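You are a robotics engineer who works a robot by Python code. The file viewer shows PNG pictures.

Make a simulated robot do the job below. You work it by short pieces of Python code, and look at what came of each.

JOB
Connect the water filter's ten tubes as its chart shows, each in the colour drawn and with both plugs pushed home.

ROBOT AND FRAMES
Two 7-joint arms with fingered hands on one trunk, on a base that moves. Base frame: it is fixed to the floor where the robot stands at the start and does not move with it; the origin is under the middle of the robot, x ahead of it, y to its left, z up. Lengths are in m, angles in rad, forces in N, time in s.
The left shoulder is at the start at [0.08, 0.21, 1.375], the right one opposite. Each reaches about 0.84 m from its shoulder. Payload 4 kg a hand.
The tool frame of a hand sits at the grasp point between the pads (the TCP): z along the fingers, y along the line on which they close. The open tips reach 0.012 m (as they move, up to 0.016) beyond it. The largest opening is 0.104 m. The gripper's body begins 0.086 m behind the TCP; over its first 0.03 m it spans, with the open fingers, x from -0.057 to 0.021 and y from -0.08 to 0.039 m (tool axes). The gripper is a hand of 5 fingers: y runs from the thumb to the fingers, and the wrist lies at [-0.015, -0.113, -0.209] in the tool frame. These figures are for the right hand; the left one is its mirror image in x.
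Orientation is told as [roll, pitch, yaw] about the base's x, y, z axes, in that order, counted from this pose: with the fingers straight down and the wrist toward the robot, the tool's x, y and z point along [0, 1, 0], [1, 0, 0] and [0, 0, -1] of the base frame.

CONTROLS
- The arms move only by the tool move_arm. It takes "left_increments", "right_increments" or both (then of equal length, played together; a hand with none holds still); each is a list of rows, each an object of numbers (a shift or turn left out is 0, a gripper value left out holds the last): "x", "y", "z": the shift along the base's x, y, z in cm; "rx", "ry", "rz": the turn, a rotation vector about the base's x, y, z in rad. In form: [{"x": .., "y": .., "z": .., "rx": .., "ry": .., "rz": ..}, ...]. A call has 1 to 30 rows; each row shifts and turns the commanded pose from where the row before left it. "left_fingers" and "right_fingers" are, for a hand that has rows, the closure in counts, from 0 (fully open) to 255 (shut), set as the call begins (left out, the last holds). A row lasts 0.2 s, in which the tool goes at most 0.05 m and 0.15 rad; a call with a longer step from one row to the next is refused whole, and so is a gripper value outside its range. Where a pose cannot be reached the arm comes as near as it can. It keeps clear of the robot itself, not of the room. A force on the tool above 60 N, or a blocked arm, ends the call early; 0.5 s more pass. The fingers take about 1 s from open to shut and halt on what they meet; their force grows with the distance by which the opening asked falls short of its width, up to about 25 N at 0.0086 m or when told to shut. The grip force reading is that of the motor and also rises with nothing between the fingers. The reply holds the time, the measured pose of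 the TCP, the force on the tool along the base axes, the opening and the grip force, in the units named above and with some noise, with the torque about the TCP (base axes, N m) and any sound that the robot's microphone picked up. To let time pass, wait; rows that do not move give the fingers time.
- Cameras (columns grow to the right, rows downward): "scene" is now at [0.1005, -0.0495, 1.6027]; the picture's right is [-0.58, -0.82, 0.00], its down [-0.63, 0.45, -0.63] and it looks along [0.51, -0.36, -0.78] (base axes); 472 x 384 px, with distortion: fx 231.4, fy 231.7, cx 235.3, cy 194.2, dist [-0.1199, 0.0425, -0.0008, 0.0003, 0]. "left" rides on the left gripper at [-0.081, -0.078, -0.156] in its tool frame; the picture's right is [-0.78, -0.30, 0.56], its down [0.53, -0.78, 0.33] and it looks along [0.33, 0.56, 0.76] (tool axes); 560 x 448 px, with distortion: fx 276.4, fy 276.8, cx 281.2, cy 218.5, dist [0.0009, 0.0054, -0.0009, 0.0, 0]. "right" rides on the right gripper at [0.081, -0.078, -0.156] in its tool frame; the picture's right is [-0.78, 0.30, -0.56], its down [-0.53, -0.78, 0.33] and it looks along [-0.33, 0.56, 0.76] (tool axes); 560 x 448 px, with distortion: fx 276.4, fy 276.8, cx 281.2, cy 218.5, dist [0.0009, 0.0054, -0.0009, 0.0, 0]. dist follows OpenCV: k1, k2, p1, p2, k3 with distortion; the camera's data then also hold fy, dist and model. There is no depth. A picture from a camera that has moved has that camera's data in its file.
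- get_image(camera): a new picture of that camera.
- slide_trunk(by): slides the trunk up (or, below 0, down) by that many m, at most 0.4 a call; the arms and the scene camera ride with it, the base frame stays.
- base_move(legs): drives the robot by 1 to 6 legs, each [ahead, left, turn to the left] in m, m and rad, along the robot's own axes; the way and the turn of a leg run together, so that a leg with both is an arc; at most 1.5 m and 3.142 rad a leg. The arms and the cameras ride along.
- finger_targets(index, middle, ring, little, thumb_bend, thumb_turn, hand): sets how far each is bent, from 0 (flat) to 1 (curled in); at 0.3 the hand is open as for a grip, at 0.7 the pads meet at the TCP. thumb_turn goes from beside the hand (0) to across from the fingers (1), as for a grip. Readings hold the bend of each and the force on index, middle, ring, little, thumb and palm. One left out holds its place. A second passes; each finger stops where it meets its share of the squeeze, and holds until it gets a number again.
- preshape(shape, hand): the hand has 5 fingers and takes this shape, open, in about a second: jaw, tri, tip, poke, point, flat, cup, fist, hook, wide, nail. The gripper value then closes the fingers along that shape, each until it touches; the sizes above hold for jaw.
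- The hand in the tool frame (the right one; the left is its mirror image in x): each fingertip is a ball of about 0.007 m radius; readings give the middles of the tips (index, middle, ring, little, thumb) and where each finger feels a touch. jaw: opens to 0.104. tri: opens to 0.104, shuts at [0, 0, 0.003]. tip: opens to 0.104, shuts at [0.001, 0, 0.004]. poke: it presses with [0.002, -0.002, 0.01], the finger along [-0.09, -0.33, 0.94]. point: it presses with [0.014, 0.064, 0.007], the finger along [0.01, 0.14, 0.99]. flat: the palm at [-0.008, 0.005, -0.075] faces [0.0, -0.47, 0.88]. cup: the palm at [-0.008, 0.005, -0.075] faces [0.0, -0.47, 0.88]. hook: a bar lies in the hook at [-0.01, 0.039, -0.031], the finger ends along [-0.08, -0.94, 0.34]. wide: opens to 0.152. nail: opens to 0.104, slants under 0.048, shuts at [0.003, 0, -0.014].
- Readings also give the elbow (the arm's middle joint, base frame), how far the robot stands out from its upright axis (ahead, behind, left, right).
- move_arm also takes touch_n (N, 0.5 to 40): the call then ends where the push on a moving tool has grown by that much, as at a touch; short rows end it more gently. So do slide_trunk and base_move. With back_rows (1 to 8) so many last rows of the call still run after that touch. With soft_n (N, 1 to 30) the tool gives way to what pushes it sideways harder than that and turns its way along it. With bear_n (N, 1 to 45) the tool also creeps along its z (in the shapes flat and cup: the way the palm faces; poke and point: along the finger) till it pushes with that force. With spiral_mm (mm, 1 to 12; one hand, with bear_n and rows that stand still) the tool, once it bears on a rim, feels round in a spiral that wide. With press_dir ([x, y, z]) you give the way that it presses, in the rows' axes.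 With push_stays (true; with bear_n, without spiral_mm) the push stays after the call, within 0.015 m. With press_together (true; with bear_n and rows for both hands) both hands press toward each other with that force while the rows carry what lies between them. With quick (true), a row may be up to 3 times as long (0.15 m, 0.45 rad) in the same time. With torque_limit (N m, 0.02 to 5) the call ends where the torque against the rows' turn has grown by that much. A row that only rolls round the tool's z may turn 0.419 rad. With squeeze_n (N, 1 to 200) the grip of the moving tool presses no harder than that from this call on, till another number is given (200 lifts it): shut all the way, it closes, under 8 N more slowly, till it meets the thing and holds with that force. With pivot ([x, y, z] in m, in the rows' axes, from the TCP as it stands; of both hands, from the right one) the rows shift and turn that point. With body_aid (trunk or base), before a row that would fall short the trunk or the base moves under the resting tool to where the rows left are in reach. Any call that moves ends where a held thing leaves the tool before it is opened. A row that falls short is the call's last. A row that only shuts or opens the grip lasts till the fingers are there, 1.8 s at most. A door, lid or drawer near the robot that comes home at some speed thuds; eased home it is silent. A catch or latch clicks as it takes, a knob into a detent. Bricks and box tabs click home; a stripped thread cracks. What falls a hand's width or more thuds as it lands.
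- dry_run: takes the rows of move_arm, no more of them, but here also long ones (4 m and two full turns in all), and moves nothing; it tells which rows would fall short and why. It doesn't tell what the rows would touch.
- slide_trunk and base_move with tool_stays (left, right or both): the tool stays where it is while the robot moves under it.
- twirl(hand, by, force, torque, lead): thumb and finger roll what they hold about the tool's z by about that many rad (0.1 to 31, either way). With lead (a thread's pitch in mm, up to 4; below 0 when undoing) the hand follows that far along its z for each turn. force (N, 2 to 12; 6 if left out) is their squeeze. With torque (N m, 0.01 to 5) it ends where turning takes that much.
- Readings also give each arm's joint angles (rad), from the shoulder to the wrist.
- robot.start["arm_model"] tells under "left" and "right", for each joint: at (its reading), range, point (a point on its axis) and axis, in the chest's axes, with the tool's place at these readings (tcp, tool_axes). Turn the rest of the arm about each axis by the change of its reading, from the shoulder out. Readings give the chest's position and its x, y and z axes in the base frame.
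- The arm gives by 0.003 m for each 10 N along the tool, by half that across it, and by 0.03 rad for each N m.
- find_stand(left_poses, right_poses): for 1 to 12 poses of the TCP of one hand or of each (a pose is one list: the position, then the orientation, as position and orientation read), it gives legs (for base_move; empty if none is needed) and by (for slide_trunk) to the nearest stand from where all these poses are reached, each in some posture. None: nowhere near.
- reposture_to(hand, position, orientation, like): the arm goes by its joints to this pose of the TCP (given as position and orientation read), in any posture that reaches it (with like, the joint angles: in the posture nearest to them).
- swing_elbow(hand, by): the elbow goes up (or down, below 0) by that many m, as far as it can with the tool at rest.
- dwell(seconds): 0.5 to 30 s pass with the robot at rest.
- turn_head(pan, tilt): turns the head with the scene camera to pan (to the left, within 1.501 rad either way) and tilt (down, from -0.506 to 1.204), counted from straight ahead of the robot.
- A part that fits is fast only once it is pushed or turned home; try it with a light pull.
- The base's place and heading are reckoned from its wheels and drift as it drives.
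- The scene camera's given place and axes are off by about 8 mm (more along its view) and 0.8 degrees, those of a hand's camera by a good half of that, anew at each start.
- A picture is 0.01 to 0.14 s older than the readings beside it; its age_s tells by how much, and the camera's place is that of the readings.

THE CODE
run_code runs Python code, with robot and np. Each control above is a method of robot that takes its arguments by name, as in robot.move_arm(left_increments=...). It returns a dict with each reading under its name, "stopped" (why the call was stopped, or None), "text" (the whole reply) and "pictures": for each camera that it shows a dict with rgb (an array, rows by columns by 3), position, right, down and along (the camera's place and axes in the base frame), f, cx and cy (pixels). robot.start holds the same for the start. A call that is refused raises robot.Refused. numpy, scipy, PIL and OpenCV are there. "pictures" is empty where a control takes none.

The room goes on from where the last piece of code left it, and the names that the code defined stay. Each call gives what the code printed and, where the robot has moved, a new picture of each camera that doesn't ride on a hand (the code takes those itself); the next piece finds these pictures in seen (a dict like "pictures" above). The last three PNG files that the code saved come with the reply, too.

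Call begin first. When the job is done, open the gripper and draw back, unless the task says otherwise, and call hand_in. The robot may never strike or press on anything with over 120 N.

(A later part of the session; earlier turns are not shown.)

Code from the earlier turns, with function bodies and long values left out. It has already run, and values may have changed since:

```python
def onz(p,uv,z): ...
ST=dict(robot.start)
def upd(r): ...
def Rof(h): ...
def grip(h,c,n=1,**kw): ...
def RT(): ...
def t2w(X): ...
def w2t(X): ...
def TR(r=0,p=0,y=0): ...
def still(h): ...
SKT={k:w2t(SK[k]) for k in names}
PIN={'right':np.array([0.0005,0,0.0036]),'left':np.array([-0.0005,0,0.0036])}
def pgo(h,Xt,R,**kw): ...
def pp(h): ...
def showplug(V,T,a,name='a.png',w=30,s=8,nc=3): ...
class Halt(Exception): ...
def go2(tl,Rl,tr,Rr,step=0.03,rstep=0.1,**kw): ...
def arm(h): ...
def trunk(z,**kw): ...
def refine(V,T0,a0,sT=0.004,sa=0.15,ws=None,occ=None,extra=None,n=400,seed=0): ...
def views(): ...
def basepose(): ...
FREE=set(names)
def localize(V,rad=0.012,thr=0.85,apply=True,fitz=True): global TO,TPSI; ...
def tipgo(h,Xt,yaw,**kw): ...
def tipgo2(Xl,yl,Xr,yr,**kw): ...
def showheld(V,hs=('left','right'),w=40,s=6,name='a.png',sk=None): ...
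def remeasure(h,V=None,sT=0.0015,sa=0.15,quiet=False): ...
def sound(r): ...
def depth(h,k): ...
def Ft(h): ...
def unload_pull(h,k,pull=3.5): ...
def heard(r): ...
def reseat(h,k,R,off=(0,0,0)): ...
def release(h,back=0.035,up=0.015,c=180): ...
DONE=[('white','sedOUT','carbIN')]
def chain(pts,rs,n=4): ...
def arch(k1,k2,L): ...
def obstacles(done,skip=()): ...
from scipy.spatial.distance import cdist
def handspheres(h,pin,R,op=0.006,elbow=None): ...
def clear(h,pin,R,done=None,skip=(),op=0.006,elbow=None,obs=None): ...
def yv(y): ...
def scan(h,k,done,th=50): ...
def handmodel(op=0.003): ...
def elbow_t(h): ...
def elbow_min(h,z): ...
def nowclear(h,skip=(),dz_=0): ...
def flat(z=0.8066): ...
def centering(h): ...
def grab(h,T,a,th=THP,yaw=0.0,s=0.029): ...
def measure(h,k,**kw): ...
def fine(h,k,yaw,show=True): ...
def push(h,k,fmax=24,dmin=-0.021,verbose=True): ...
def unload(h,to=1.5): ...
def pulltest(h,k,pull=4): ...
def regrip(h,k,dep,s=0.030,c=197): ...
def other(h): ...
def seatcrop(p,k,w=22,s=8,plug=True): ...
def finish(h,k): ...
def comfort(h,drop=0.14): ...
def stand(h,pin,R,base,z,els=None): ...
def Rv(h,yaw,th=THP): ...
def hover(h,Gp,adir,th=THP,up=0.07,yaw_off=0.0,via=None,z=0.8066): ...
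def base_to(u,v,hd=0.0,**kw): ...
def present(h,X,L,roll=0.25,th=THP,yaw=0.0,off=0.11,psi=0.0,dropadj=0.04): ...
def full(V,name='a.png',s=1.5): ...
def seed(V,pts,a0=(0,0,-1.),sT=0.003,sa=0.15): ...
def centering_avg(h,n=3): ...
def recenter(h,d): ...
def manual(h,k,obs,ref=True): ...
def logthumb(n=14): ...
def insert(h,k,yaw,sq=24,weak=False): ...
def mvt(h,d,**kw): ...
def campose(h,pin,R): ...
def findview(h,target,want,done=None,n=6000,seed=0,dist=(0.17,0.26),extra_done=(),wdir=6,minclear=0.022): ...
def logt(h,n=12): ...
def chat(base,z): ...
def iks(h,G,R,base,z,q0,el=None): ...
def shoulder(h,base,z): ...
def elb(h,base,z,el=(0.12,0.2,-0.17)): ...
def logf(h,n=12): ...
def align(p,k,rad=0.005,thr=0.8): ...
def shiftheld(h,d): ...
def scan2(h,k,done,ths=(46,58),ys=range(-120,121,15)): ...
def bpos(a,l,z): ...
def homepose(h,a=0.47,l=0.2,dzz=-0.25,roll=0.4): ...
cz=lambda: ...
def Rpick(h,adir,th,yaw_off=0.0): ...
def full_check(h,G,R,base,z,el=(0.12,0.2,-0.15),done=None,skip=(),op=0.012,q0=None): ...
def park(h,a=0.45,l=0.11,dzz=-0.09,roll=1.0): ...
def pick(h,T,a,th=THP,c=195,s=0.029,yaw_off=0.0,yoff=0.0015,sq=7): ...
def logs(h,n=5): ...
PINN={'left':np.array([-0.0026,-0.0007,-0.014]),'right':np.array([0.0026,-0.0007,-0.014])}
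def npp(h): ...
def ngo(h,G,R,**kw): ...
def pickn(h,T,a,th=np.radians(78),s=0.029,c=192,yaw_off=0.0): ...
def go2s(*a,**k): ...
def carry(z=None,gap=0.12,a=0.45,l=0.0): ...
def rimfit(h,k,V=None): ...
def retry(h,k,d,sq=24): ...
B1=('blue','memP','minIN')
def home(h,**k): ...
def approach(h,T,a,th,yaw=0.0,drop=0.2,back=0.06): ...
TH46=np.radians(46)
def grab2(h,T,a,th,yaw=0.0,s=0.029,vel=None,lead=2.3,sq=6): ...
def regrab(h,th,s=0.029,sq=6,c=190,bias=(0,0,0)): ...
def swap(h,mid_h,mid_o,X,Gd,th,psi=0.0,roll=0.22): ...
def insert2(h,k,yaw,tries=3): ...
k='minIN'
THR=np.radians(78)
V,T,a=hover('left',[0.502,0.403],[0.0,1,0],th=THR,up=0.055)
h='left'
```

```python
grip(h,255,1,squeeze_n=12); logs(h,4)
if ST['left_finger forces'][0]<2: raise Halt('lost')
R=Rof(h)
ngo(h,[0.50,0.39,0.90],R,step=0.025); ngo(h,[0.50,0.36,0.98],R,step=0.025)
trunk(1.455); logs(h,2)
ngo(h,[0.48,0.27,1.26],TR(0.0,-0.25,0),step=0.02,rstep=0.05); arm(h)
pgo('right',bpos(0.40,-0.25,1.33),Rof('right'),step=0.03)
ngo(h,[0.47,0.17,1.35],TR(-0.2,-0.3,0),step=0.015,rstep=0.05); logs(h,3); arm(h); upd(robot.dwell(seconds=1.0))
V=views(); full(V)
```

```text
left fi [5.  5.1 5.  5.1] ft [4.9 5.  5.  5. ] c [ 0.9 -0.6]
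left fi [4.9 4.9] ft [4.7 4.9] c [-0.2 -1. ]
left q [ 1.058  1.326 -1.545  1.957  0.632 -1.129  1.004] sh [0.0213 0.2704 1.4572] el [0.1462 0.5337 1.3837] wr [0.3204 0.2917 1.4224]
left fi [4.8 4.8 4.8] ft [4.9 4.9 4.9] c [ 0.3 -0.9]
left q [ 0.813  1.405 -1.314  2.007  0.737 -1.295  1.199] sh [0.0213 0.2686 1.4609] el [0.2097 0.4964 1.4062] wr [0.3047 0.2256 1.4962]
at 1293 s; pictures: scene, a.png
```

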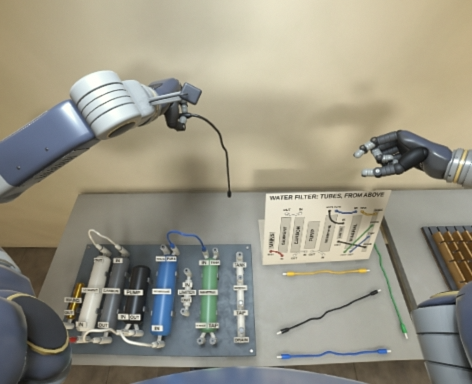

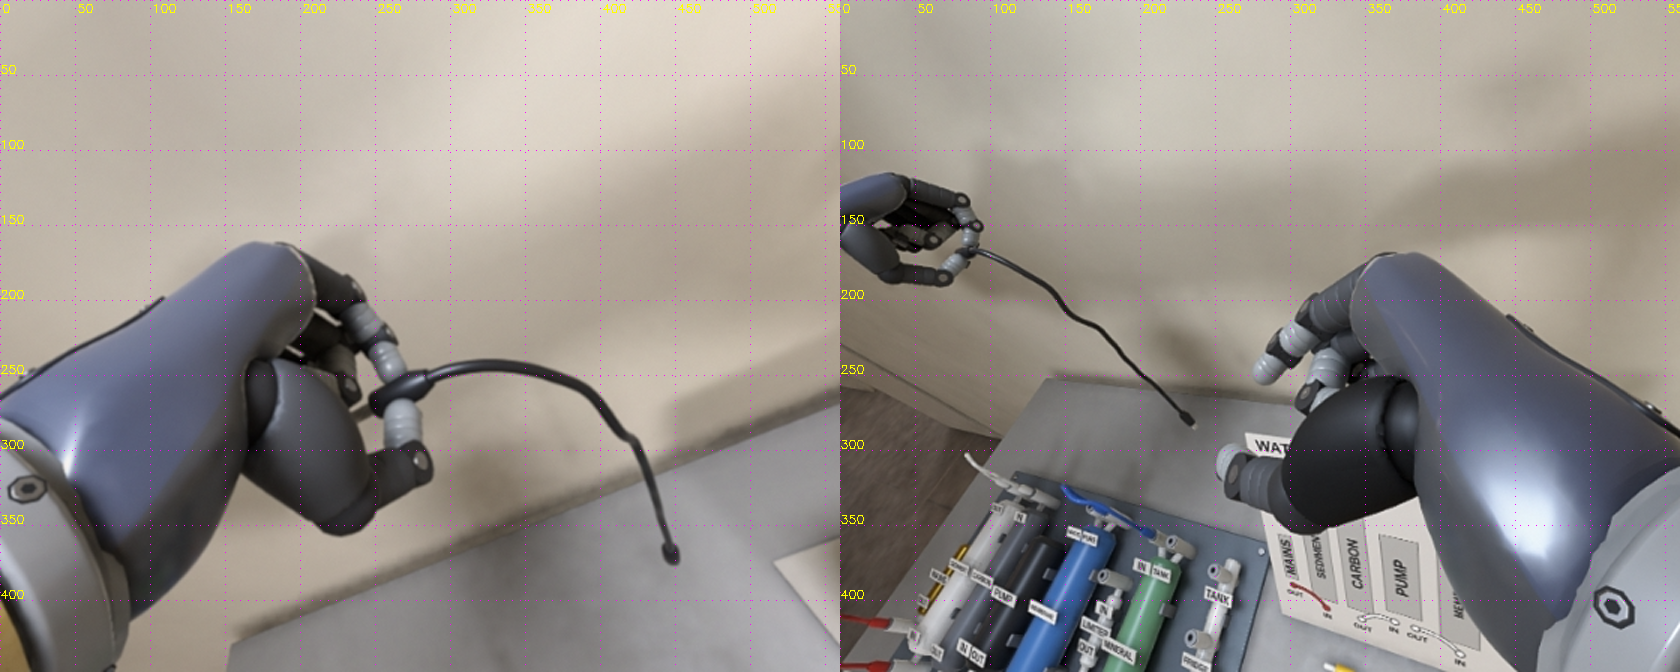

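```python
T,a=seed(V,{0:(447,368),1:(230,278),2:(229,194)},sT=0.004); b0=basepose()
base_to(-0.28,0.06,0.0); b1=basepose(); upd(robot.dwell(seconds=3.0)); logs(h,2)
V=views(); localize(V,rad=0.012); print(pp('right'))
T,a=refine(V,T+RT()@np.array([b1[0]-b0[0],b1[1]-b0[1]+0.004,-0.003]),a,sT=0.006,sa=0.1,n=900); showplug(V,T,a,w=30,s=6)
```

```text
[0.4658 0.0766 1.0375] [0.0009 0.001  0.0018]
refine [0.4686 0.0772 1.0075] [ 0.067   0.0016 -0.9978] [np.float64(0.63), np.float64(0.53), np.float64(0.61)]
base [-0.29   0.057  0.002]
left fi [5.2 5.1] ft [5.2 5.4] c [-1.1 -0.4]
loc n 13 d [-0.0004  0.0029  0.0002  0.0003] med 0.38 max 1.03 TOz -0.002
[ 0.12   -0.1932  1.3309]
refine [0.2389 0.0776 1.0082] [ 0.097   0.0137 -0.9952] [np.float64(0.59), np.float64(0.45), np.float64(0.6)]
at 1299 s; pictures: scene, a.png
```

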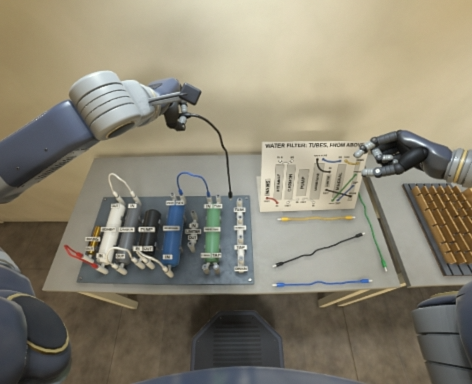

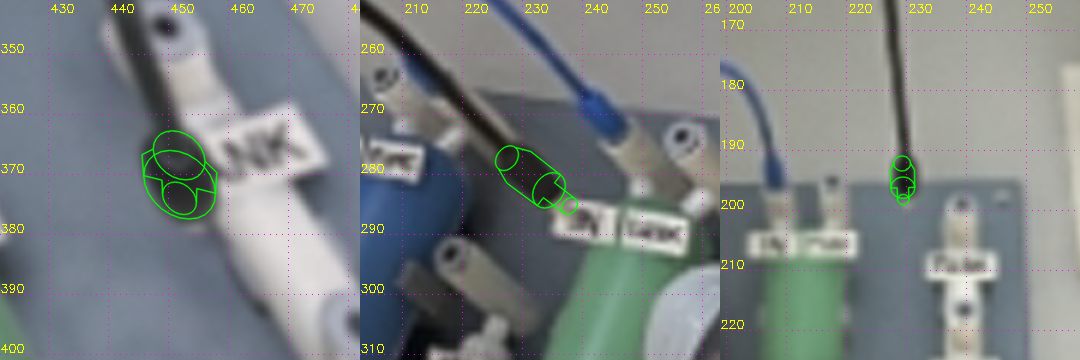

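```python
TH43=np.radians(43)
V,T,a=approach('right',T,a,TH43); T1=T.copy(); t1=ST['time_s']
V=grab2('right',T,a,TH43,vel=[0,0.0003,-0.0002]); arm('right'); logs('left',1)
```

```text
right q [ 0.958  0.819 -1.836  1.461  0.866 -0.353  0.942] sh [-0.2041 -0.1488  1.4613] el [-0.0915 -0.3419  1.2603] wr [ 0.1196 -0.1385  1.1936]
refine [0.2423 0.0792 1.008 ] [ 0.0865  0.0117 -0.9962] [np.float64(0.54), np.float64(0.52), np.float64(0.61)]
refine [0.2432 0.0808 1.0094] [ 0.132   0.0527 -0.9898] [np.float64(0.51), np.float64(0.6), np.float64(0.53)]
adj [ 0.0005  0.     -0.0003] seen drift [0.3 0.6 0.5]
closed after 2.2 s
right fi [6.  6.  6.  6.1 5.8] ft [6.  6.  6.  6.1 5.8] c [0.6 0.1]
right q [ 0.791  0.586 -1.621  1.379  0.574 -0.365  0.969] sh [-0.2035 -0.1477  1.461 ] el [-0.1004 -0.2803  1.2117] wr [ 0.1167 -0.0762  1.1718]
left fi [5.3] ft [5.4] c [-1.4 -0.6]
at 1313 s; pictures: scene, a.png
```

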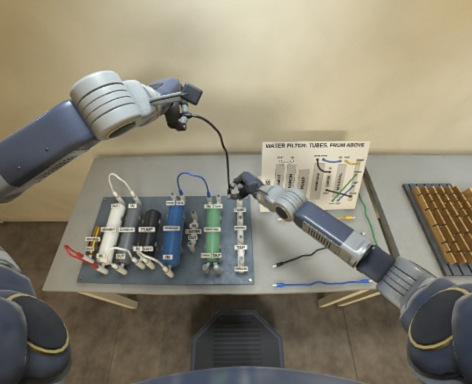

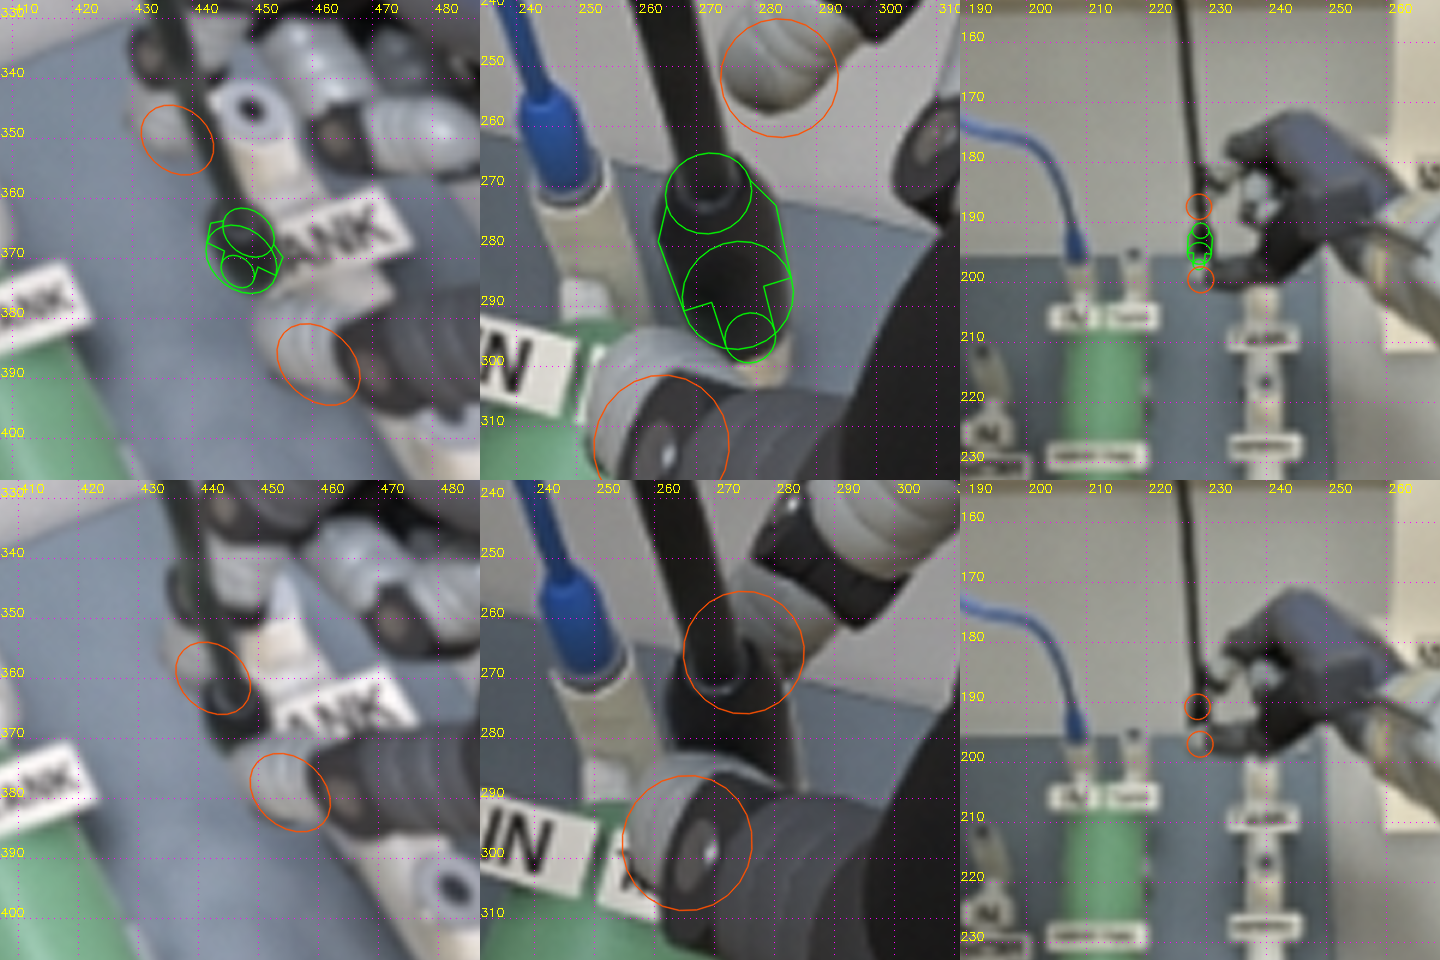

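```python
V=swap('right',[0.21,-0.03,1.19],[0.21,0.22,1.26],[0.19,-0.02,1.33],[0.19,0.12,1.06],TH46); full(V)
```

```text
right q [ 0.414  1.751 -1.398  1.838  1.107 -1.77   1.272] sh [-0.2045 -0.148   1.4603] el [ 0.0588 -0.2841  1.5106] wr [0.0738 0.0147 1.5405]
left q [ 1.258  0.698 -1.909  1.625  0.967 -0.44   0.67 ] sh [-0.2056  0.2721  1.4597] el [-0.1633  0.4658  1.2338] wr [0.0746 0.2854 1.1979]
right fi [6.2 6.2] ft [6.2 6.2] c [-0.8  0.5]
right fi [6.2 6.2] ft [6.1 6.2] c [-0.9  0. ]
left q [ 1.316  0.885 -2.033  1.52   1.602 -0.295  0.159] sh [-0.2055  0.271   1.4603] el [-0.1636  0.5054  1.2768] wr [0.0749 0.3524 1.1761]
at 1328 s; pictures: scene, a.png
```

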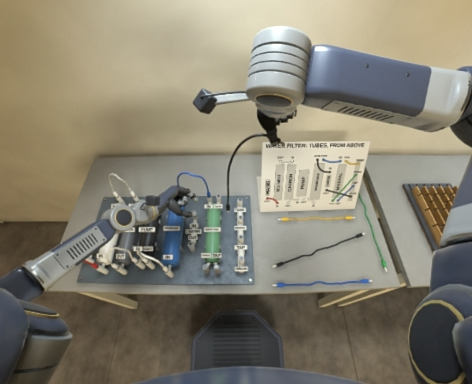

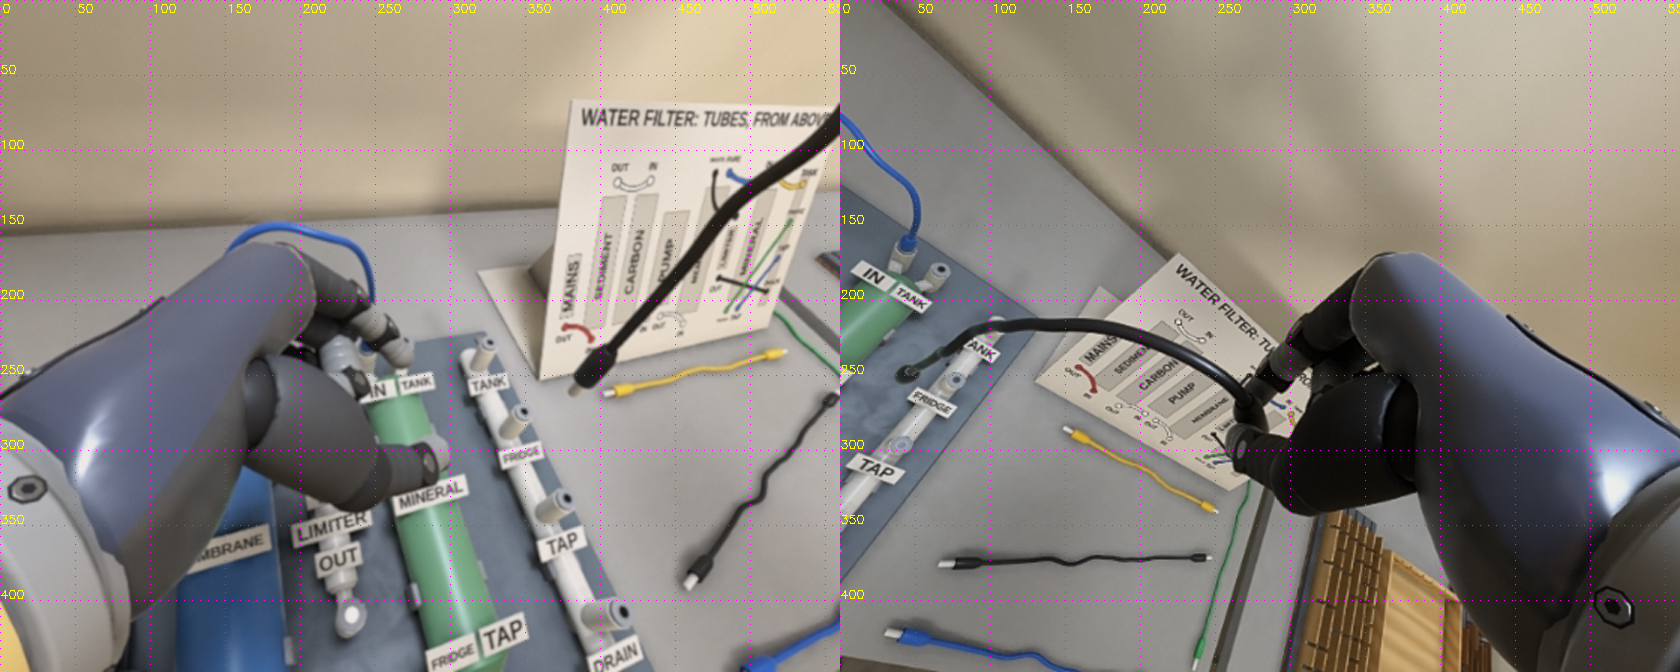

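```python
upd(robot.swing_elbow(hand='left',by=-0.07)); upd(robot.dwell(seconds=1.0)); arm('left')
V=views(); T,a=seed(V,{0:(396,245),1:(46,249),2:(228,204)},sT=0.004)
V=grab2('left',T,a,TH46); arm('left'); logs('right',2)
```

```text
left q [ 1.485  0.581 -1.817  1.524  1.325 -0.616  0.087] sh [-0.2056  0.2718  1.4602] el [-0.211   0.4412  1.2118] wr [0.0742 0.3526 1.1765]
[0.1902 0.0834 1.043 ] [0.0035 0.0023 0.0055]
refine [0.1899 0.0817 1.0117] [ 0.0411 -0.0618 -0.9972] [np.float64(0.66), np.float64(0.57), np.float64(0.57)]
refine [0.192  0.0799 1.0113] [ 0.0862 -0.0643 -0.9942] [np.float64(0.54), np.float64(0.54), np.float64(0.49)]
adj [ 0.0008 -0.0023 -0.0001] seen drift [ 0.6 -0.5 -0.1]
closed after 2.1 s
left fi [7.3 7.2 7.2 7.1 7.2] ft [7.2 7.2 7.2 7.1 7.2] c [ 0.6 -0. ]
left q [ 1.367  0.349 -1.808  1.532  0.984 -0.518  0.305] sh [-0.2056  0.2713  1.4602] el [-0.2033  0.3797  1.1798] wr [0.0691 0.2534 1.1635]
right fi [6. 6.] ft [6. 6.] c [-1.5  2.8]
at 1339 s; pictures: scene, a.png
```

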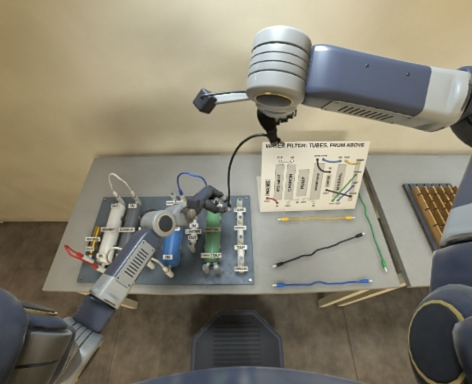

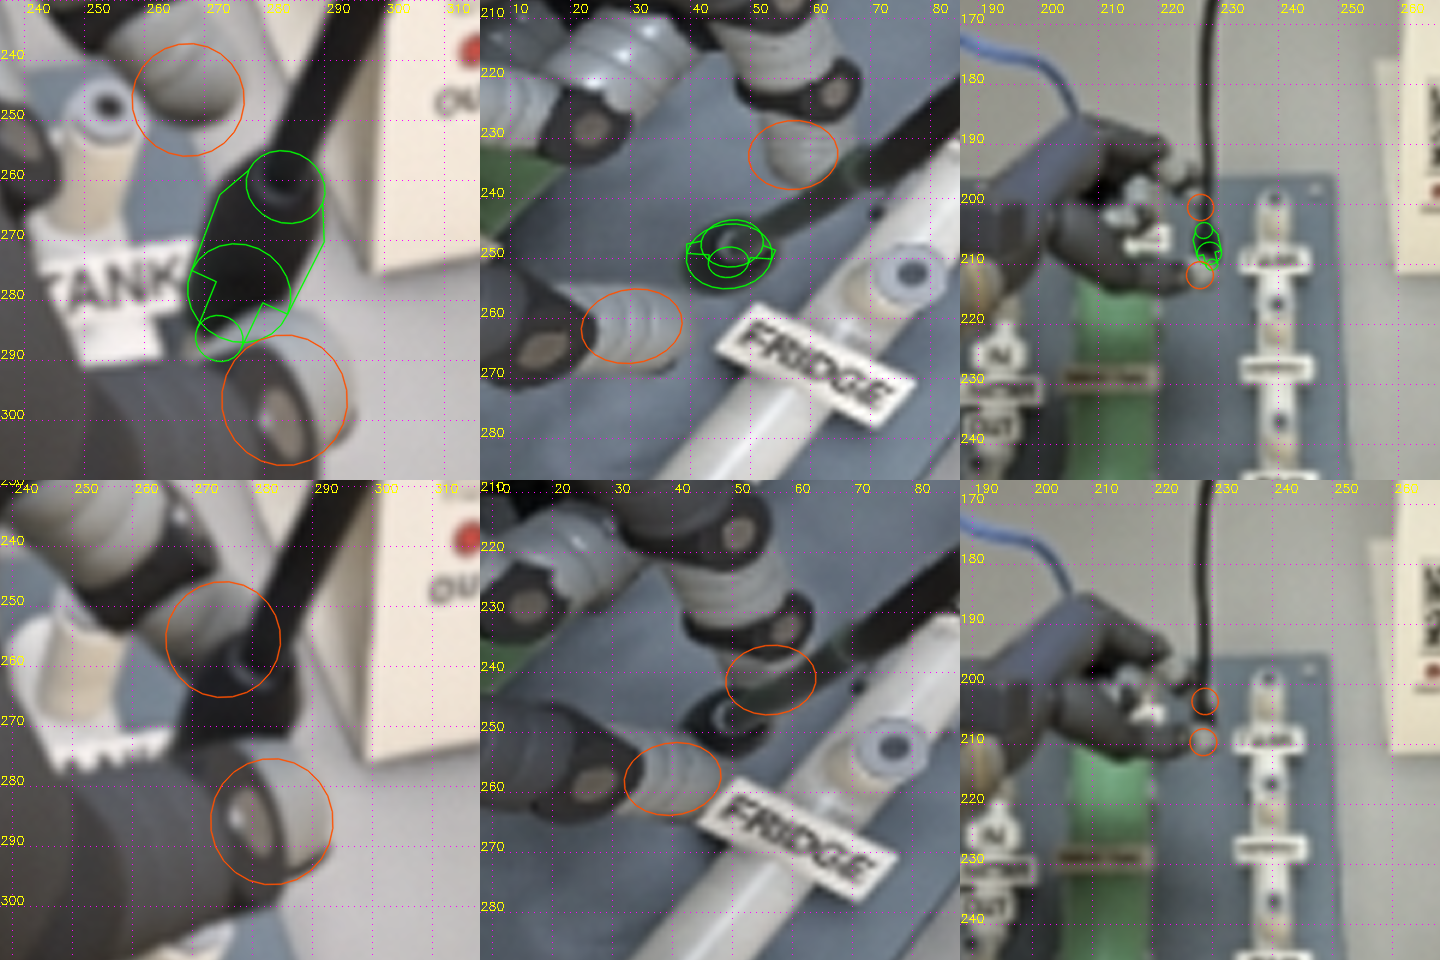

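```python
carry(1.14,gap=0.125); comfort('left',0.17); comfort('right',0.17); logs('left',3); logs('right',3)
V=views(); remeasure('left',V); remeasure('right',V); showheld(V[:2],w=32,s=6)
for base,z in [((-0.19,0.30,-0.1),1.31),((-0.19,0.27,0),1.31)]:
    full_check('left',SKT['memW']+[0,0,0.014],Rv('left',np.radians(12),TH46),base,z,skip=['memW'],el=(0.1,0.2,-0.15))
    full_check('right',SKT['limIN']+[0,0,0.014],Rv('right',np.radians(-25),TH46),base,z,skip=['limIN'],el=(0.1,0.2,-0.2))
```

```text
left fi [7.6 7.5 7.6] ft [7.5 7.5 7.5] c [-0.3  0.4]
right fi [5.9 5.9 5.9] ft [5.9 5.9 6. ] c [-0.5  1.6]
refine [0.1583 0.1145 1.1391] [-0.0663 -0.0136 -0.9977] [np.float64(0.51), np.float64(0.41)]
left tip [ 0.0204 -0.0009  0.0265] axis [ 0.7054 -0.0243  0.7084] theta 44.9 s_grip 0.0307 off [ 0.0004 -0.0008 -0.0004]
refine [ 0.1575 -0.0086  1.1378] [-0.1069  0.0267 -0.9939] [np.float64(0.51), np.float64(0.54)]
right tip [-0.0195 -0.0021  0.0262] axis [-0.6324 -0.056   0.7726] theta 39.3 s_grip 0.0309 off [ 0.0007 -0.001   0.0005]
left [-0.19  0.3  -0.1 ] 1.31 [ 0.97  0.89 -2.04  1.55 -0.13 -0.44  2.23] e0.000 m0.52 el [0.05 0.7  1.13] wr [0.2  0.46 1.03] (0.021, 'thumb', 'filter')
right [-0.19  0.3  -0.1 ] 1.31 [ 1.09  0.81 -2.25  1.76 -0.39 -0.67  2.39] e0.000 m0.31 el [-0.06 -0.13  1.11] wr [0.09 0.13 1.03] (0.014, 'curl', 'filter')
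left [-0.19  0.27  0.  ] 1.31 [ 0.91  0.88 -1.97  1.49  0.05 -0.36  1.99] e0.000 m0.59 el [0.02 0.68 1.13] wr [0.2  0.46 1.03] (0.021, 'thumb', 'filter')
right [-0.19  0.27  0.  ] 1.31 [ 1.11  0.82 -2.31  1.79 -0.46 -0.79  2.51] e0.000 m0.25 el [-0.02 -0.14  1.12] wr [0.09 0.13 1.03] (0.014, 'curl', 'filter')
at 1345 s; pictures: scene, a.png
```

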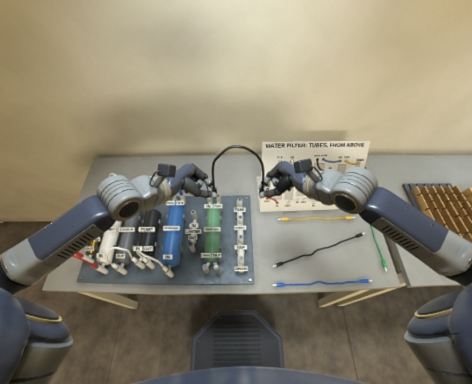

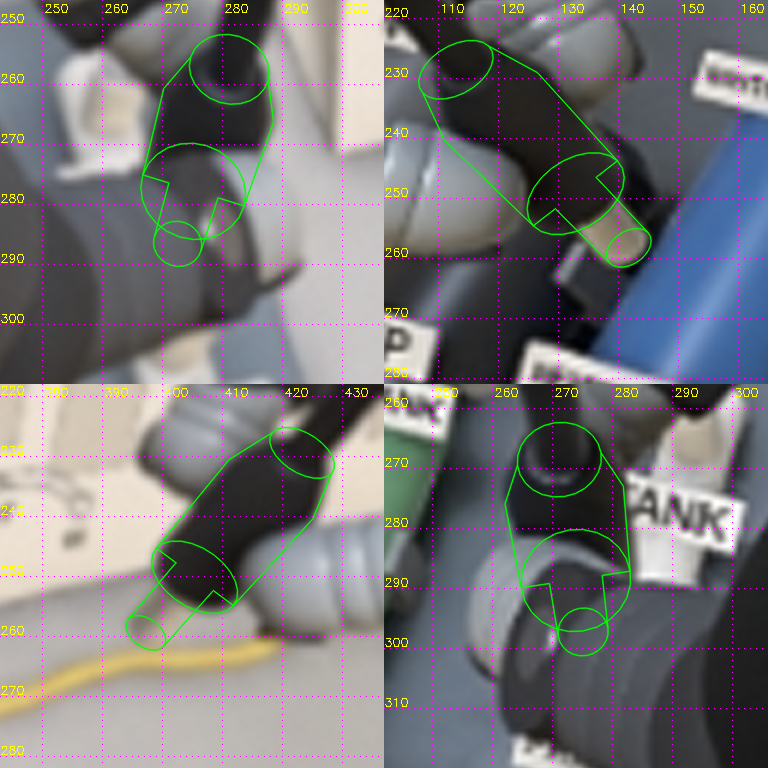

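```python
base_to(-0.23,0.31,-0.12); still('left'); V=views(); localize(V,rad=0.015)
yl,yr=np.radians(12),np.radians(-25)
tipgo2(SKT['memW']+[0,0.018,0.2],yl,SKT['limIN']+[-0.01,-0.005,0.2],yr,step=0.025,rstep=0.06)
comfort('left',0.16); comfort('right',0.2); print([ (nowclear('left',dz_=-d),nowclear('right',dz_=-d)) for d in (0.08,0.16)])
trunk(cz()-0.155); still('left'); V=views(); localize(V,rad=0.006)
tipgo2(SKT['memW']+[0,0,0.02],yl,SKT['limIN']+[0,0,0.03],yr,step=0.01,rstep=0.05); arm('left'); arm('right'); logs('left',2); logs('right',2)
k='memW'; V=measure('left',k,sT=0.0015,sa=0.08); full(V,'b.png')
```

```text
base [-0.223  0.316 -0.115]
loc n 12 d [ 0.0011  0.0017 -0.0005  0.0024] med 0.73 max 3.62 TOz -0.0024
[((0.067, 'thumb', 'arch memP'), (0.056, 'index', 'arch memP')), ((0.034, 'palm', 'arch sedOUT'), (0.052, 'index', 'arch memP'))]
loc n 5 d [-0.0002  0.0003  0.0013  0.0001] med 0.28 max 0.57 TOz -0.0011
left q [ 0.934  0.892 -1.845  1.56   0.169 -0.506  1.868] sh [-0.1212  0.5167  1.3074] el [0.0269 0.7022 1.1229] wr [0.1936 0.4574 1.0703]
right q [ 0.974  0.754 -1.929  1.806 -0.051 -0.824  1.874] sh [-0.1706  0.0996  1.3079] el [-0.0904 -0.096   1.0941] wr [0.0861 0.1474 1.09  ]
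left fi [7.5 7.5] ft [7.4 7.5] c [1.7 0.8]
right fi [5.8 5.8] ft [5.7 5.8] c [0.1 1.5]
 align left ['limIN', 'minTANK'] [ 2.6  0.3 -0.5]
 align right ['memW'] [-0.2  0.2 -0.1]
refine [0.3401 0.3211 0.9009] [-0.0455  0.0233 -0.9987] [np.float64(0.55), np.float64(0.5)]
left tip [ 0.022  -0.0016  0.026 ] axis [ 0.7272 -0.0626  0.6836] theta 46.8 s_grip 0.0319 off [ 0.0001 -0.0033 -0.0004]
offset [-2.2  0.5 18.2]
at 1359 s; pictures: scene, a.png, b.png
```

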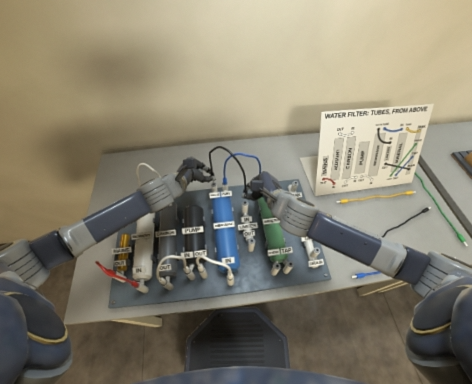

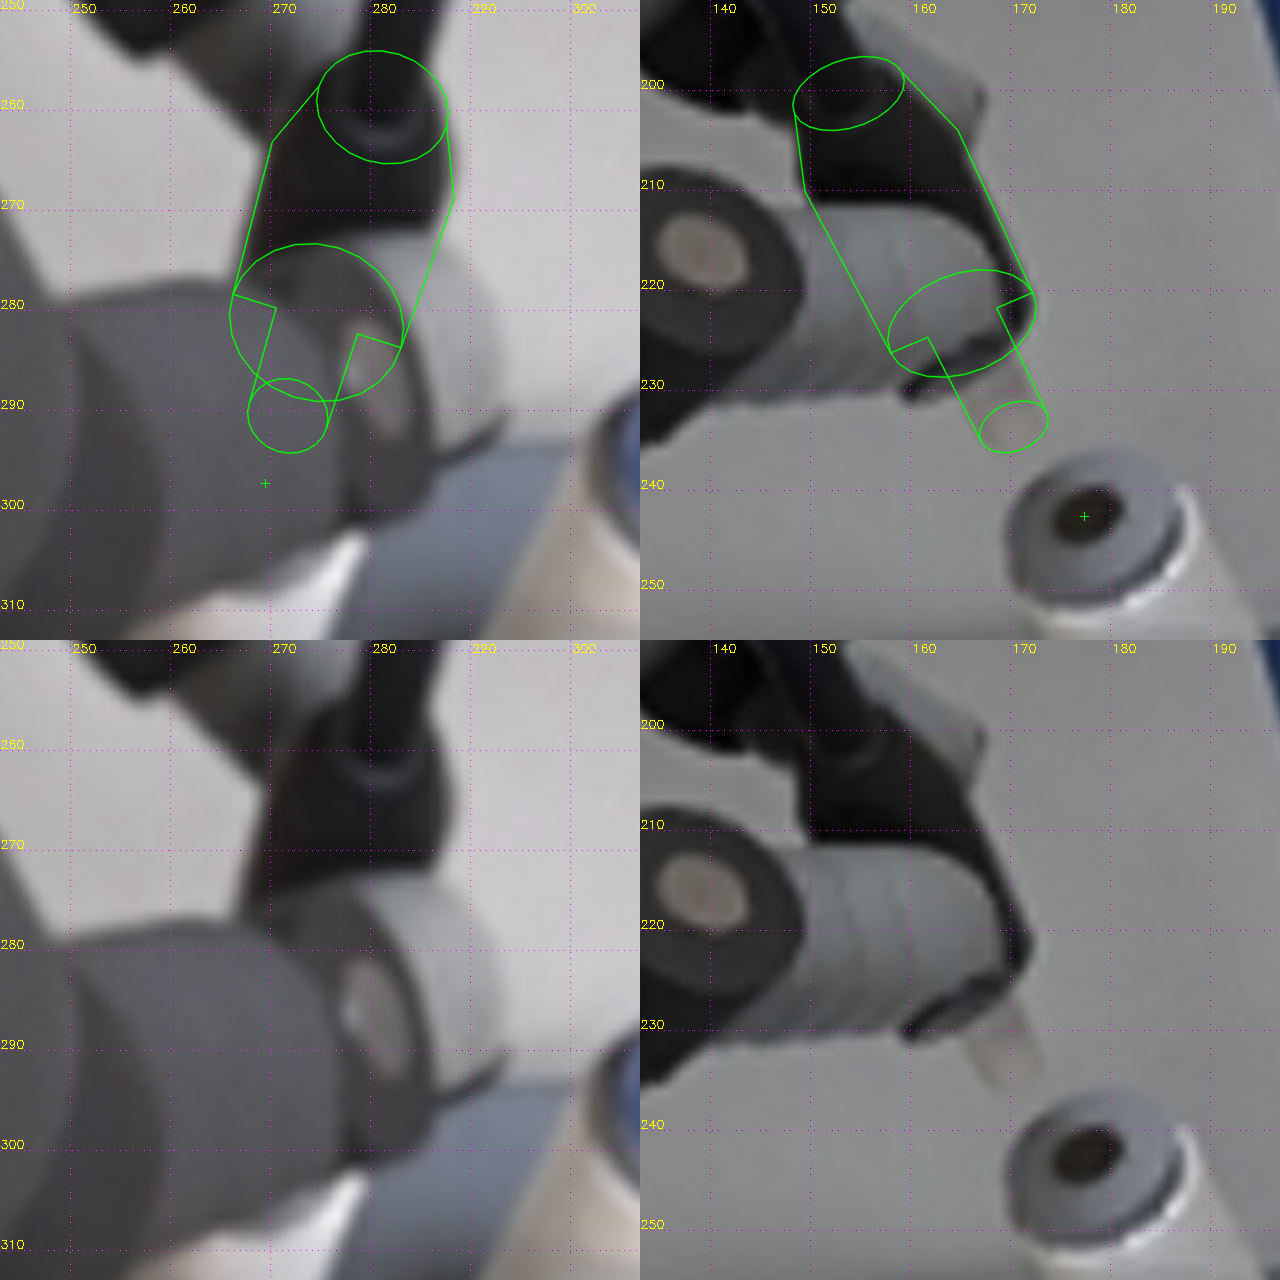

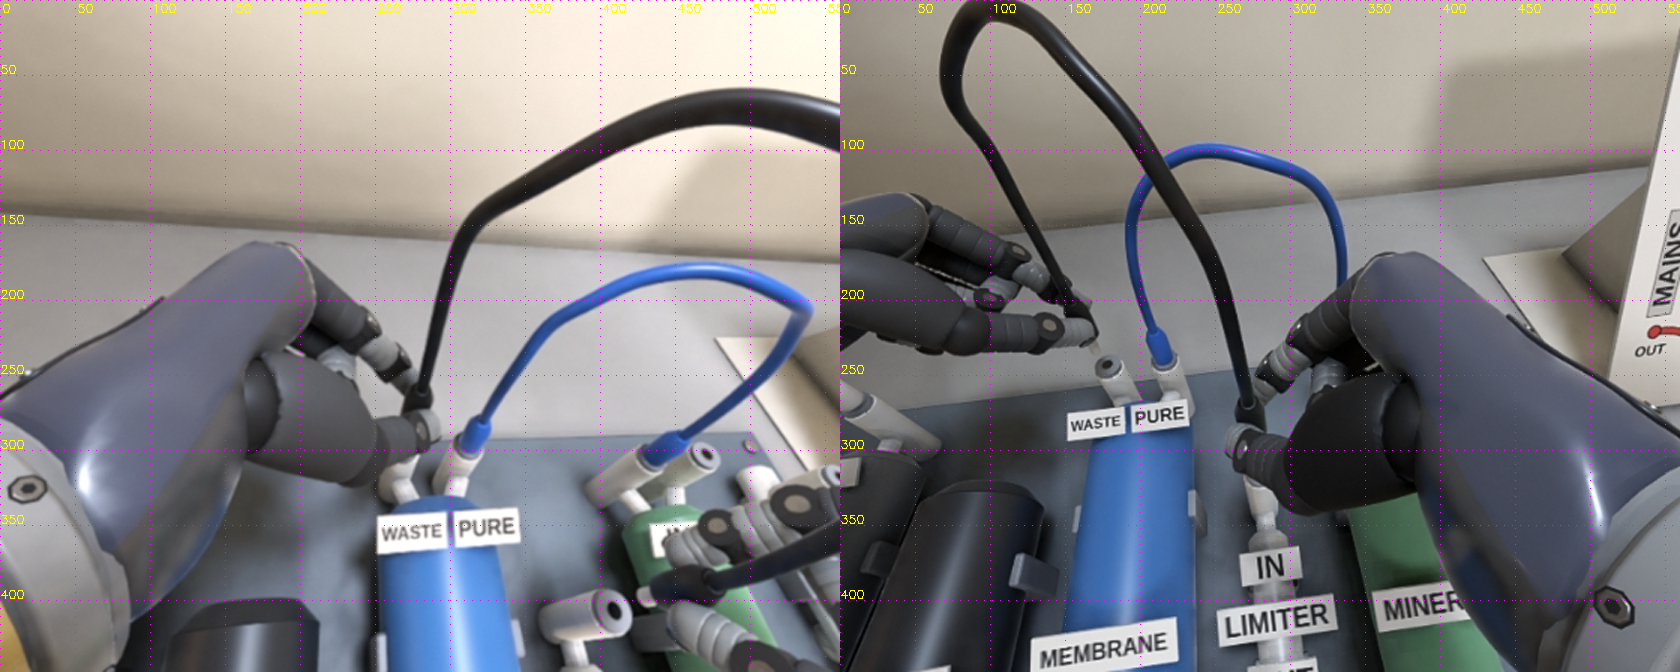

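```python
res=insert2('left',k,yl); logs('right',2)
```

```text
align left ['limIN', 'minTANK'] [-0.  -0.5 -0.6]
 align right ['memW'] [-0.3  0.2 -0.2]
refine [0.3429 0.3213 0.891 ] [ 0.0248 -0.0009 -0.9997] [np.float64(0.53), np.float64(0.54)]
left tip [ 0.0213 -0.002   0.0268] axis [ 0.7203 -0.0379  0.6926] theta 46.1 s_grip 0.0321 off [ 0.0006 -0.0021 -0.0008]
offset [0.6 0.7 8.3]
pre [-1.5 -1.   4.1]
push memW deep 2.9/1 1.1/-1 -0.8/0 -2.8/1 -2.5/1 -4.6/3 -4.9/4 -7.7/4 | lat [ 0.1 -0.3] [ 0.1 -0.3]
push memW snap -9.8/4 -10.0/5 -10.6/7 -10.7/10 -11.2/11 -12.9/13 -16.1/10 heard: snap | lat [-0.4  0.1] [-0.2  0.3]
pull memW F -4.8 moved mm -0.8 depth -15.3 
push memW force -15.4/-2 -14.8/3 -15.3/6 -16.5/8 -17.6/12 -17.9/15 | lat [-1.1 -1.2] [-2.6  2.4]
RESULT memW snap
left pp [0.3409 0.3214 0.9005] F [-0.2, -1.0, 0.6] gap 0.0018 gf 23.6 ff [24.6, 0.1, 0.1, 0.0, 24.9, 0.0] tips [-0.0017, 0.0075, 0.0052] [-0.0012, -0.0117, 0.0023] [('left_touch', [[-0.0017, 0.0055, 0.0038], None, None, None, [-0.0013, -0.0086, 0.0043]])]
right fi [5.7 5.8] ft [5.9 5.8] c [-0.4  1.2]
at 1376 s; pictures: scene, a.png
```

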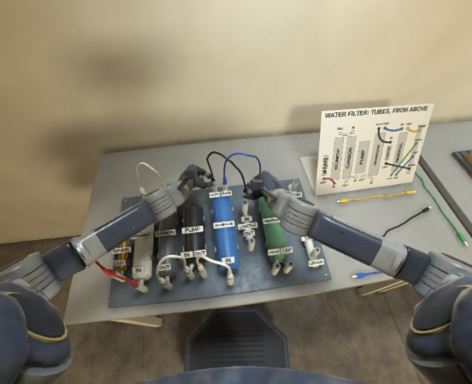

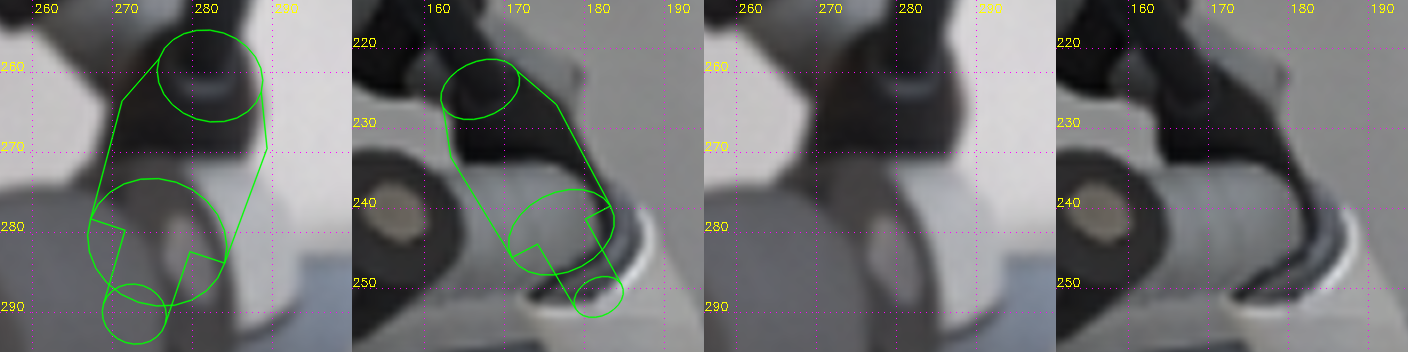

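```python
release('left',back=0.035,up=0.015); FREE.discard(k); k='limIN'
pgo('left',pp('left')+[-0.025,0,0.005],Rof('left'),step=0.015); print(nowclear('left'))
tipgo('right',SKT[k]+[0,0,0.018],yr,step=0.008,rstep=0.05)
V=measure('right',k,sT=0.0015,sa=0.08)
```

```text
(0.012, 'forearm', 'arch mainsOUT')
 align left ['limIN', 'minTANK'] [ 1.9 -0.3 -0.2]
 align right none
  reuse [-0.3  0.2 -0.2]
refine [0.2592 0.2267 0.9001] [ 0.0202 -0.0293 -0.9994] [np.float64(0.52), np.float64(0.54)]
right tip [-0.02   -0.0014  0.0282] axis [-0.6485 -0.0282  0.7607] theta 40.4 s_grip 0.0327 off [-0.0005 -0.001  -0.0005]
offset [ 1.9 -0.  17.4]
at 1382 s; pictures: scene, a.png
```

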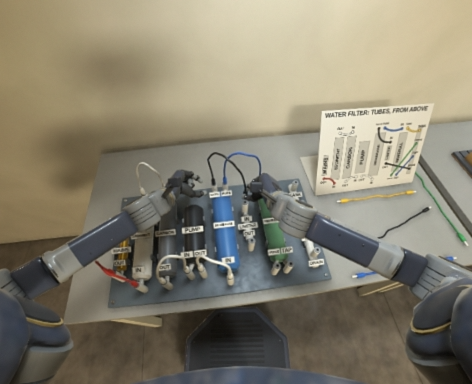

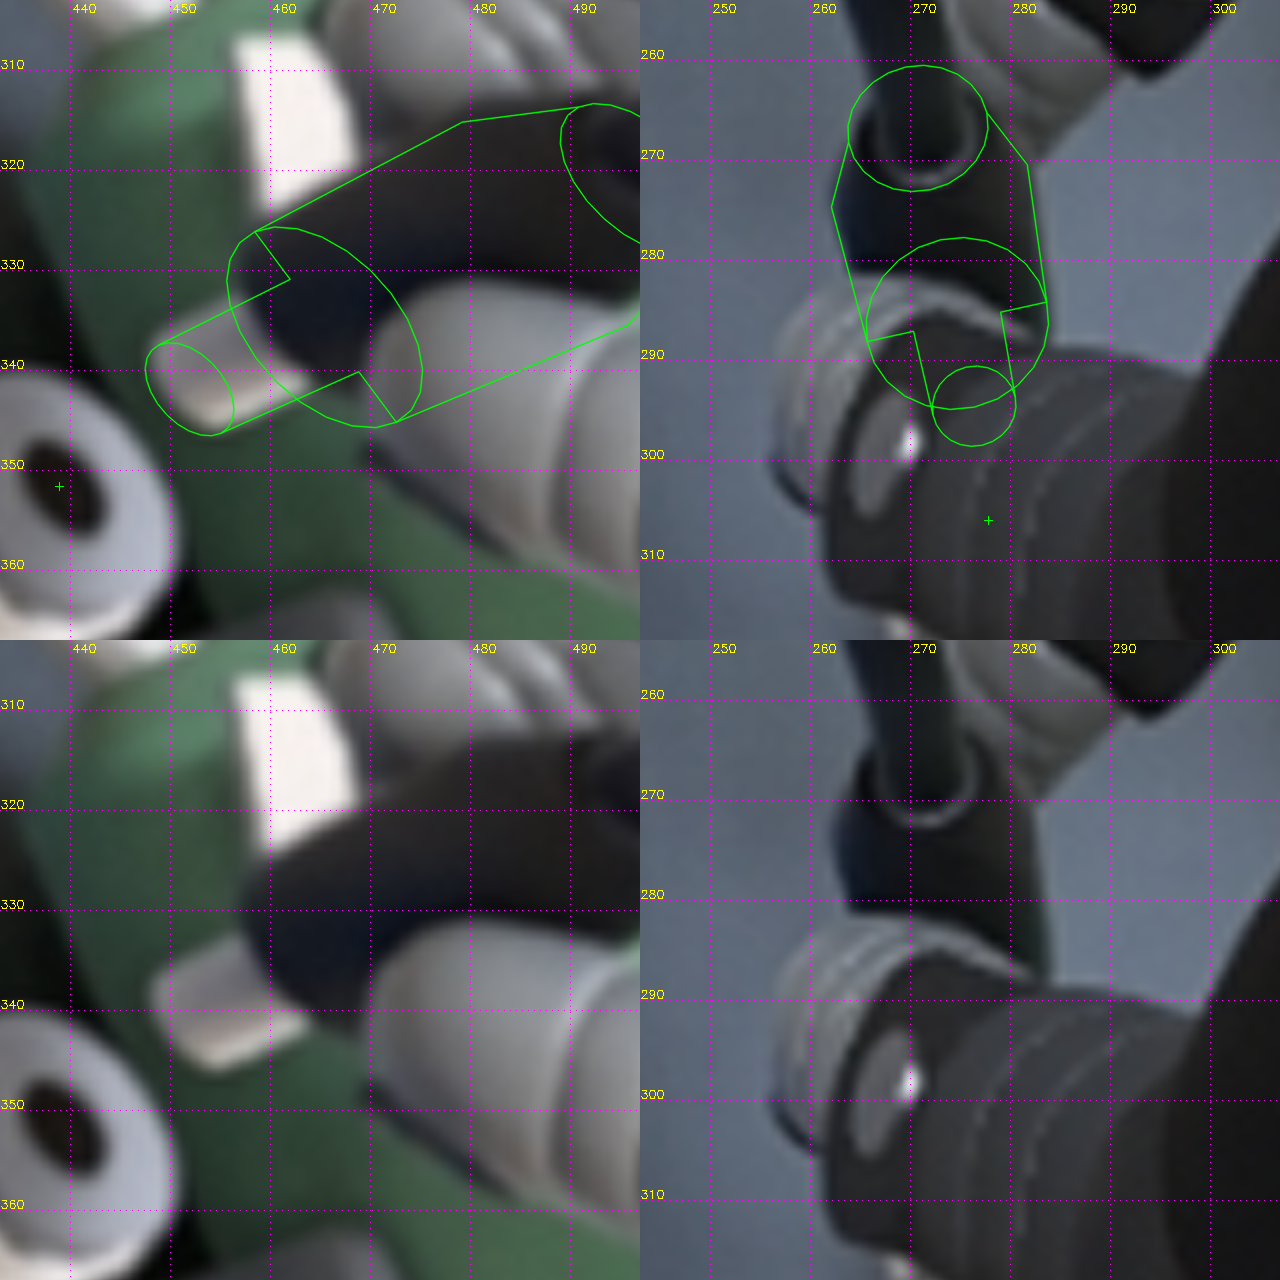

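```python
res=insert2('right',k,yr)
```

```text
align left ['limIN', 'minTANK'] [ 1.8 -0.1 -0.2]
 align right ['TANK'] [-0.5  0.7 -0.9]
refine [0.2574 0.2279 0.8922] [-0.0151  0.0184 -0.9997] [np.float64(0.47), np.float64(0.51)]
right tip [-0.0186 -0.0028  0.0276] axis [-0.637  -0.0505  0.7692] theta 39.6 s_grip 0.0313 off [-0.0007 -0.0003 -0.0006]
offset [0.2 1.2 9.5]
pre [-1.1  0.8  4.1]
push limIN rim 3.8/0 0.7/-1 -0.2/2 0.8/5 | lat [-0.4  0.9] [-0.7  0.2]
 align left ['minTANK'] [ 1.5  0.8 -0.1]
refine [0.2562 0.2278 0.8827] [ 0.0081  0.0032 -1.    ] [np.float64(0.41)]
rim offset [-1.   1.1 -0. ]
push limIN rim 1.3/0 0.8/3 -0.4/6 | lat [1.  2.2] [-0.8 -0.9]
 align left ['minTANK'] [ 1.5  0.7 -0.1]
refine [0.257  0.2273 0.8827] [-0.0222  0.0127 -0.9997] [np.float64(0.45)]
rim offset [-0.2  0.6  0. ]
push limIN rim 0.5/1 0.1/3 -1.2/5 | lat [-1.1 -1.4] [ 0.2 -0.4]
 align left ['limIN', 'minTANK'] [ 2.1 -0.3 -0.3]
refine [0.2575 0.2265 0.8827] [-0.0299  0.0159 -0.9994] [np.float64(0.45)]
rim offset [ 0.3 -0.2 -0. ]
push limIN rim -0.9/3 -1.3/5 | lat [-0.   0.5] [0.3 0.2]
RESULT limIN rim
right pp [0.2591 0.2243 0.9121] F [0.3, 0.1, 4.6] gap 0.006 gf 5.5 ff [6.4, 0.0, 0.0, 0.0, 5.9, 0.1] tips [0.0011, 0.0088, 0.0049] [-0.0001, -0.0139, 0.0032] [('right_touch', [[0.0012, 0.0049, 0.0047], None, None, None, [-0.0009, -0.0086, 0.0031]])]
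at 1393 s; pictures: scene, b.png, a.png
```

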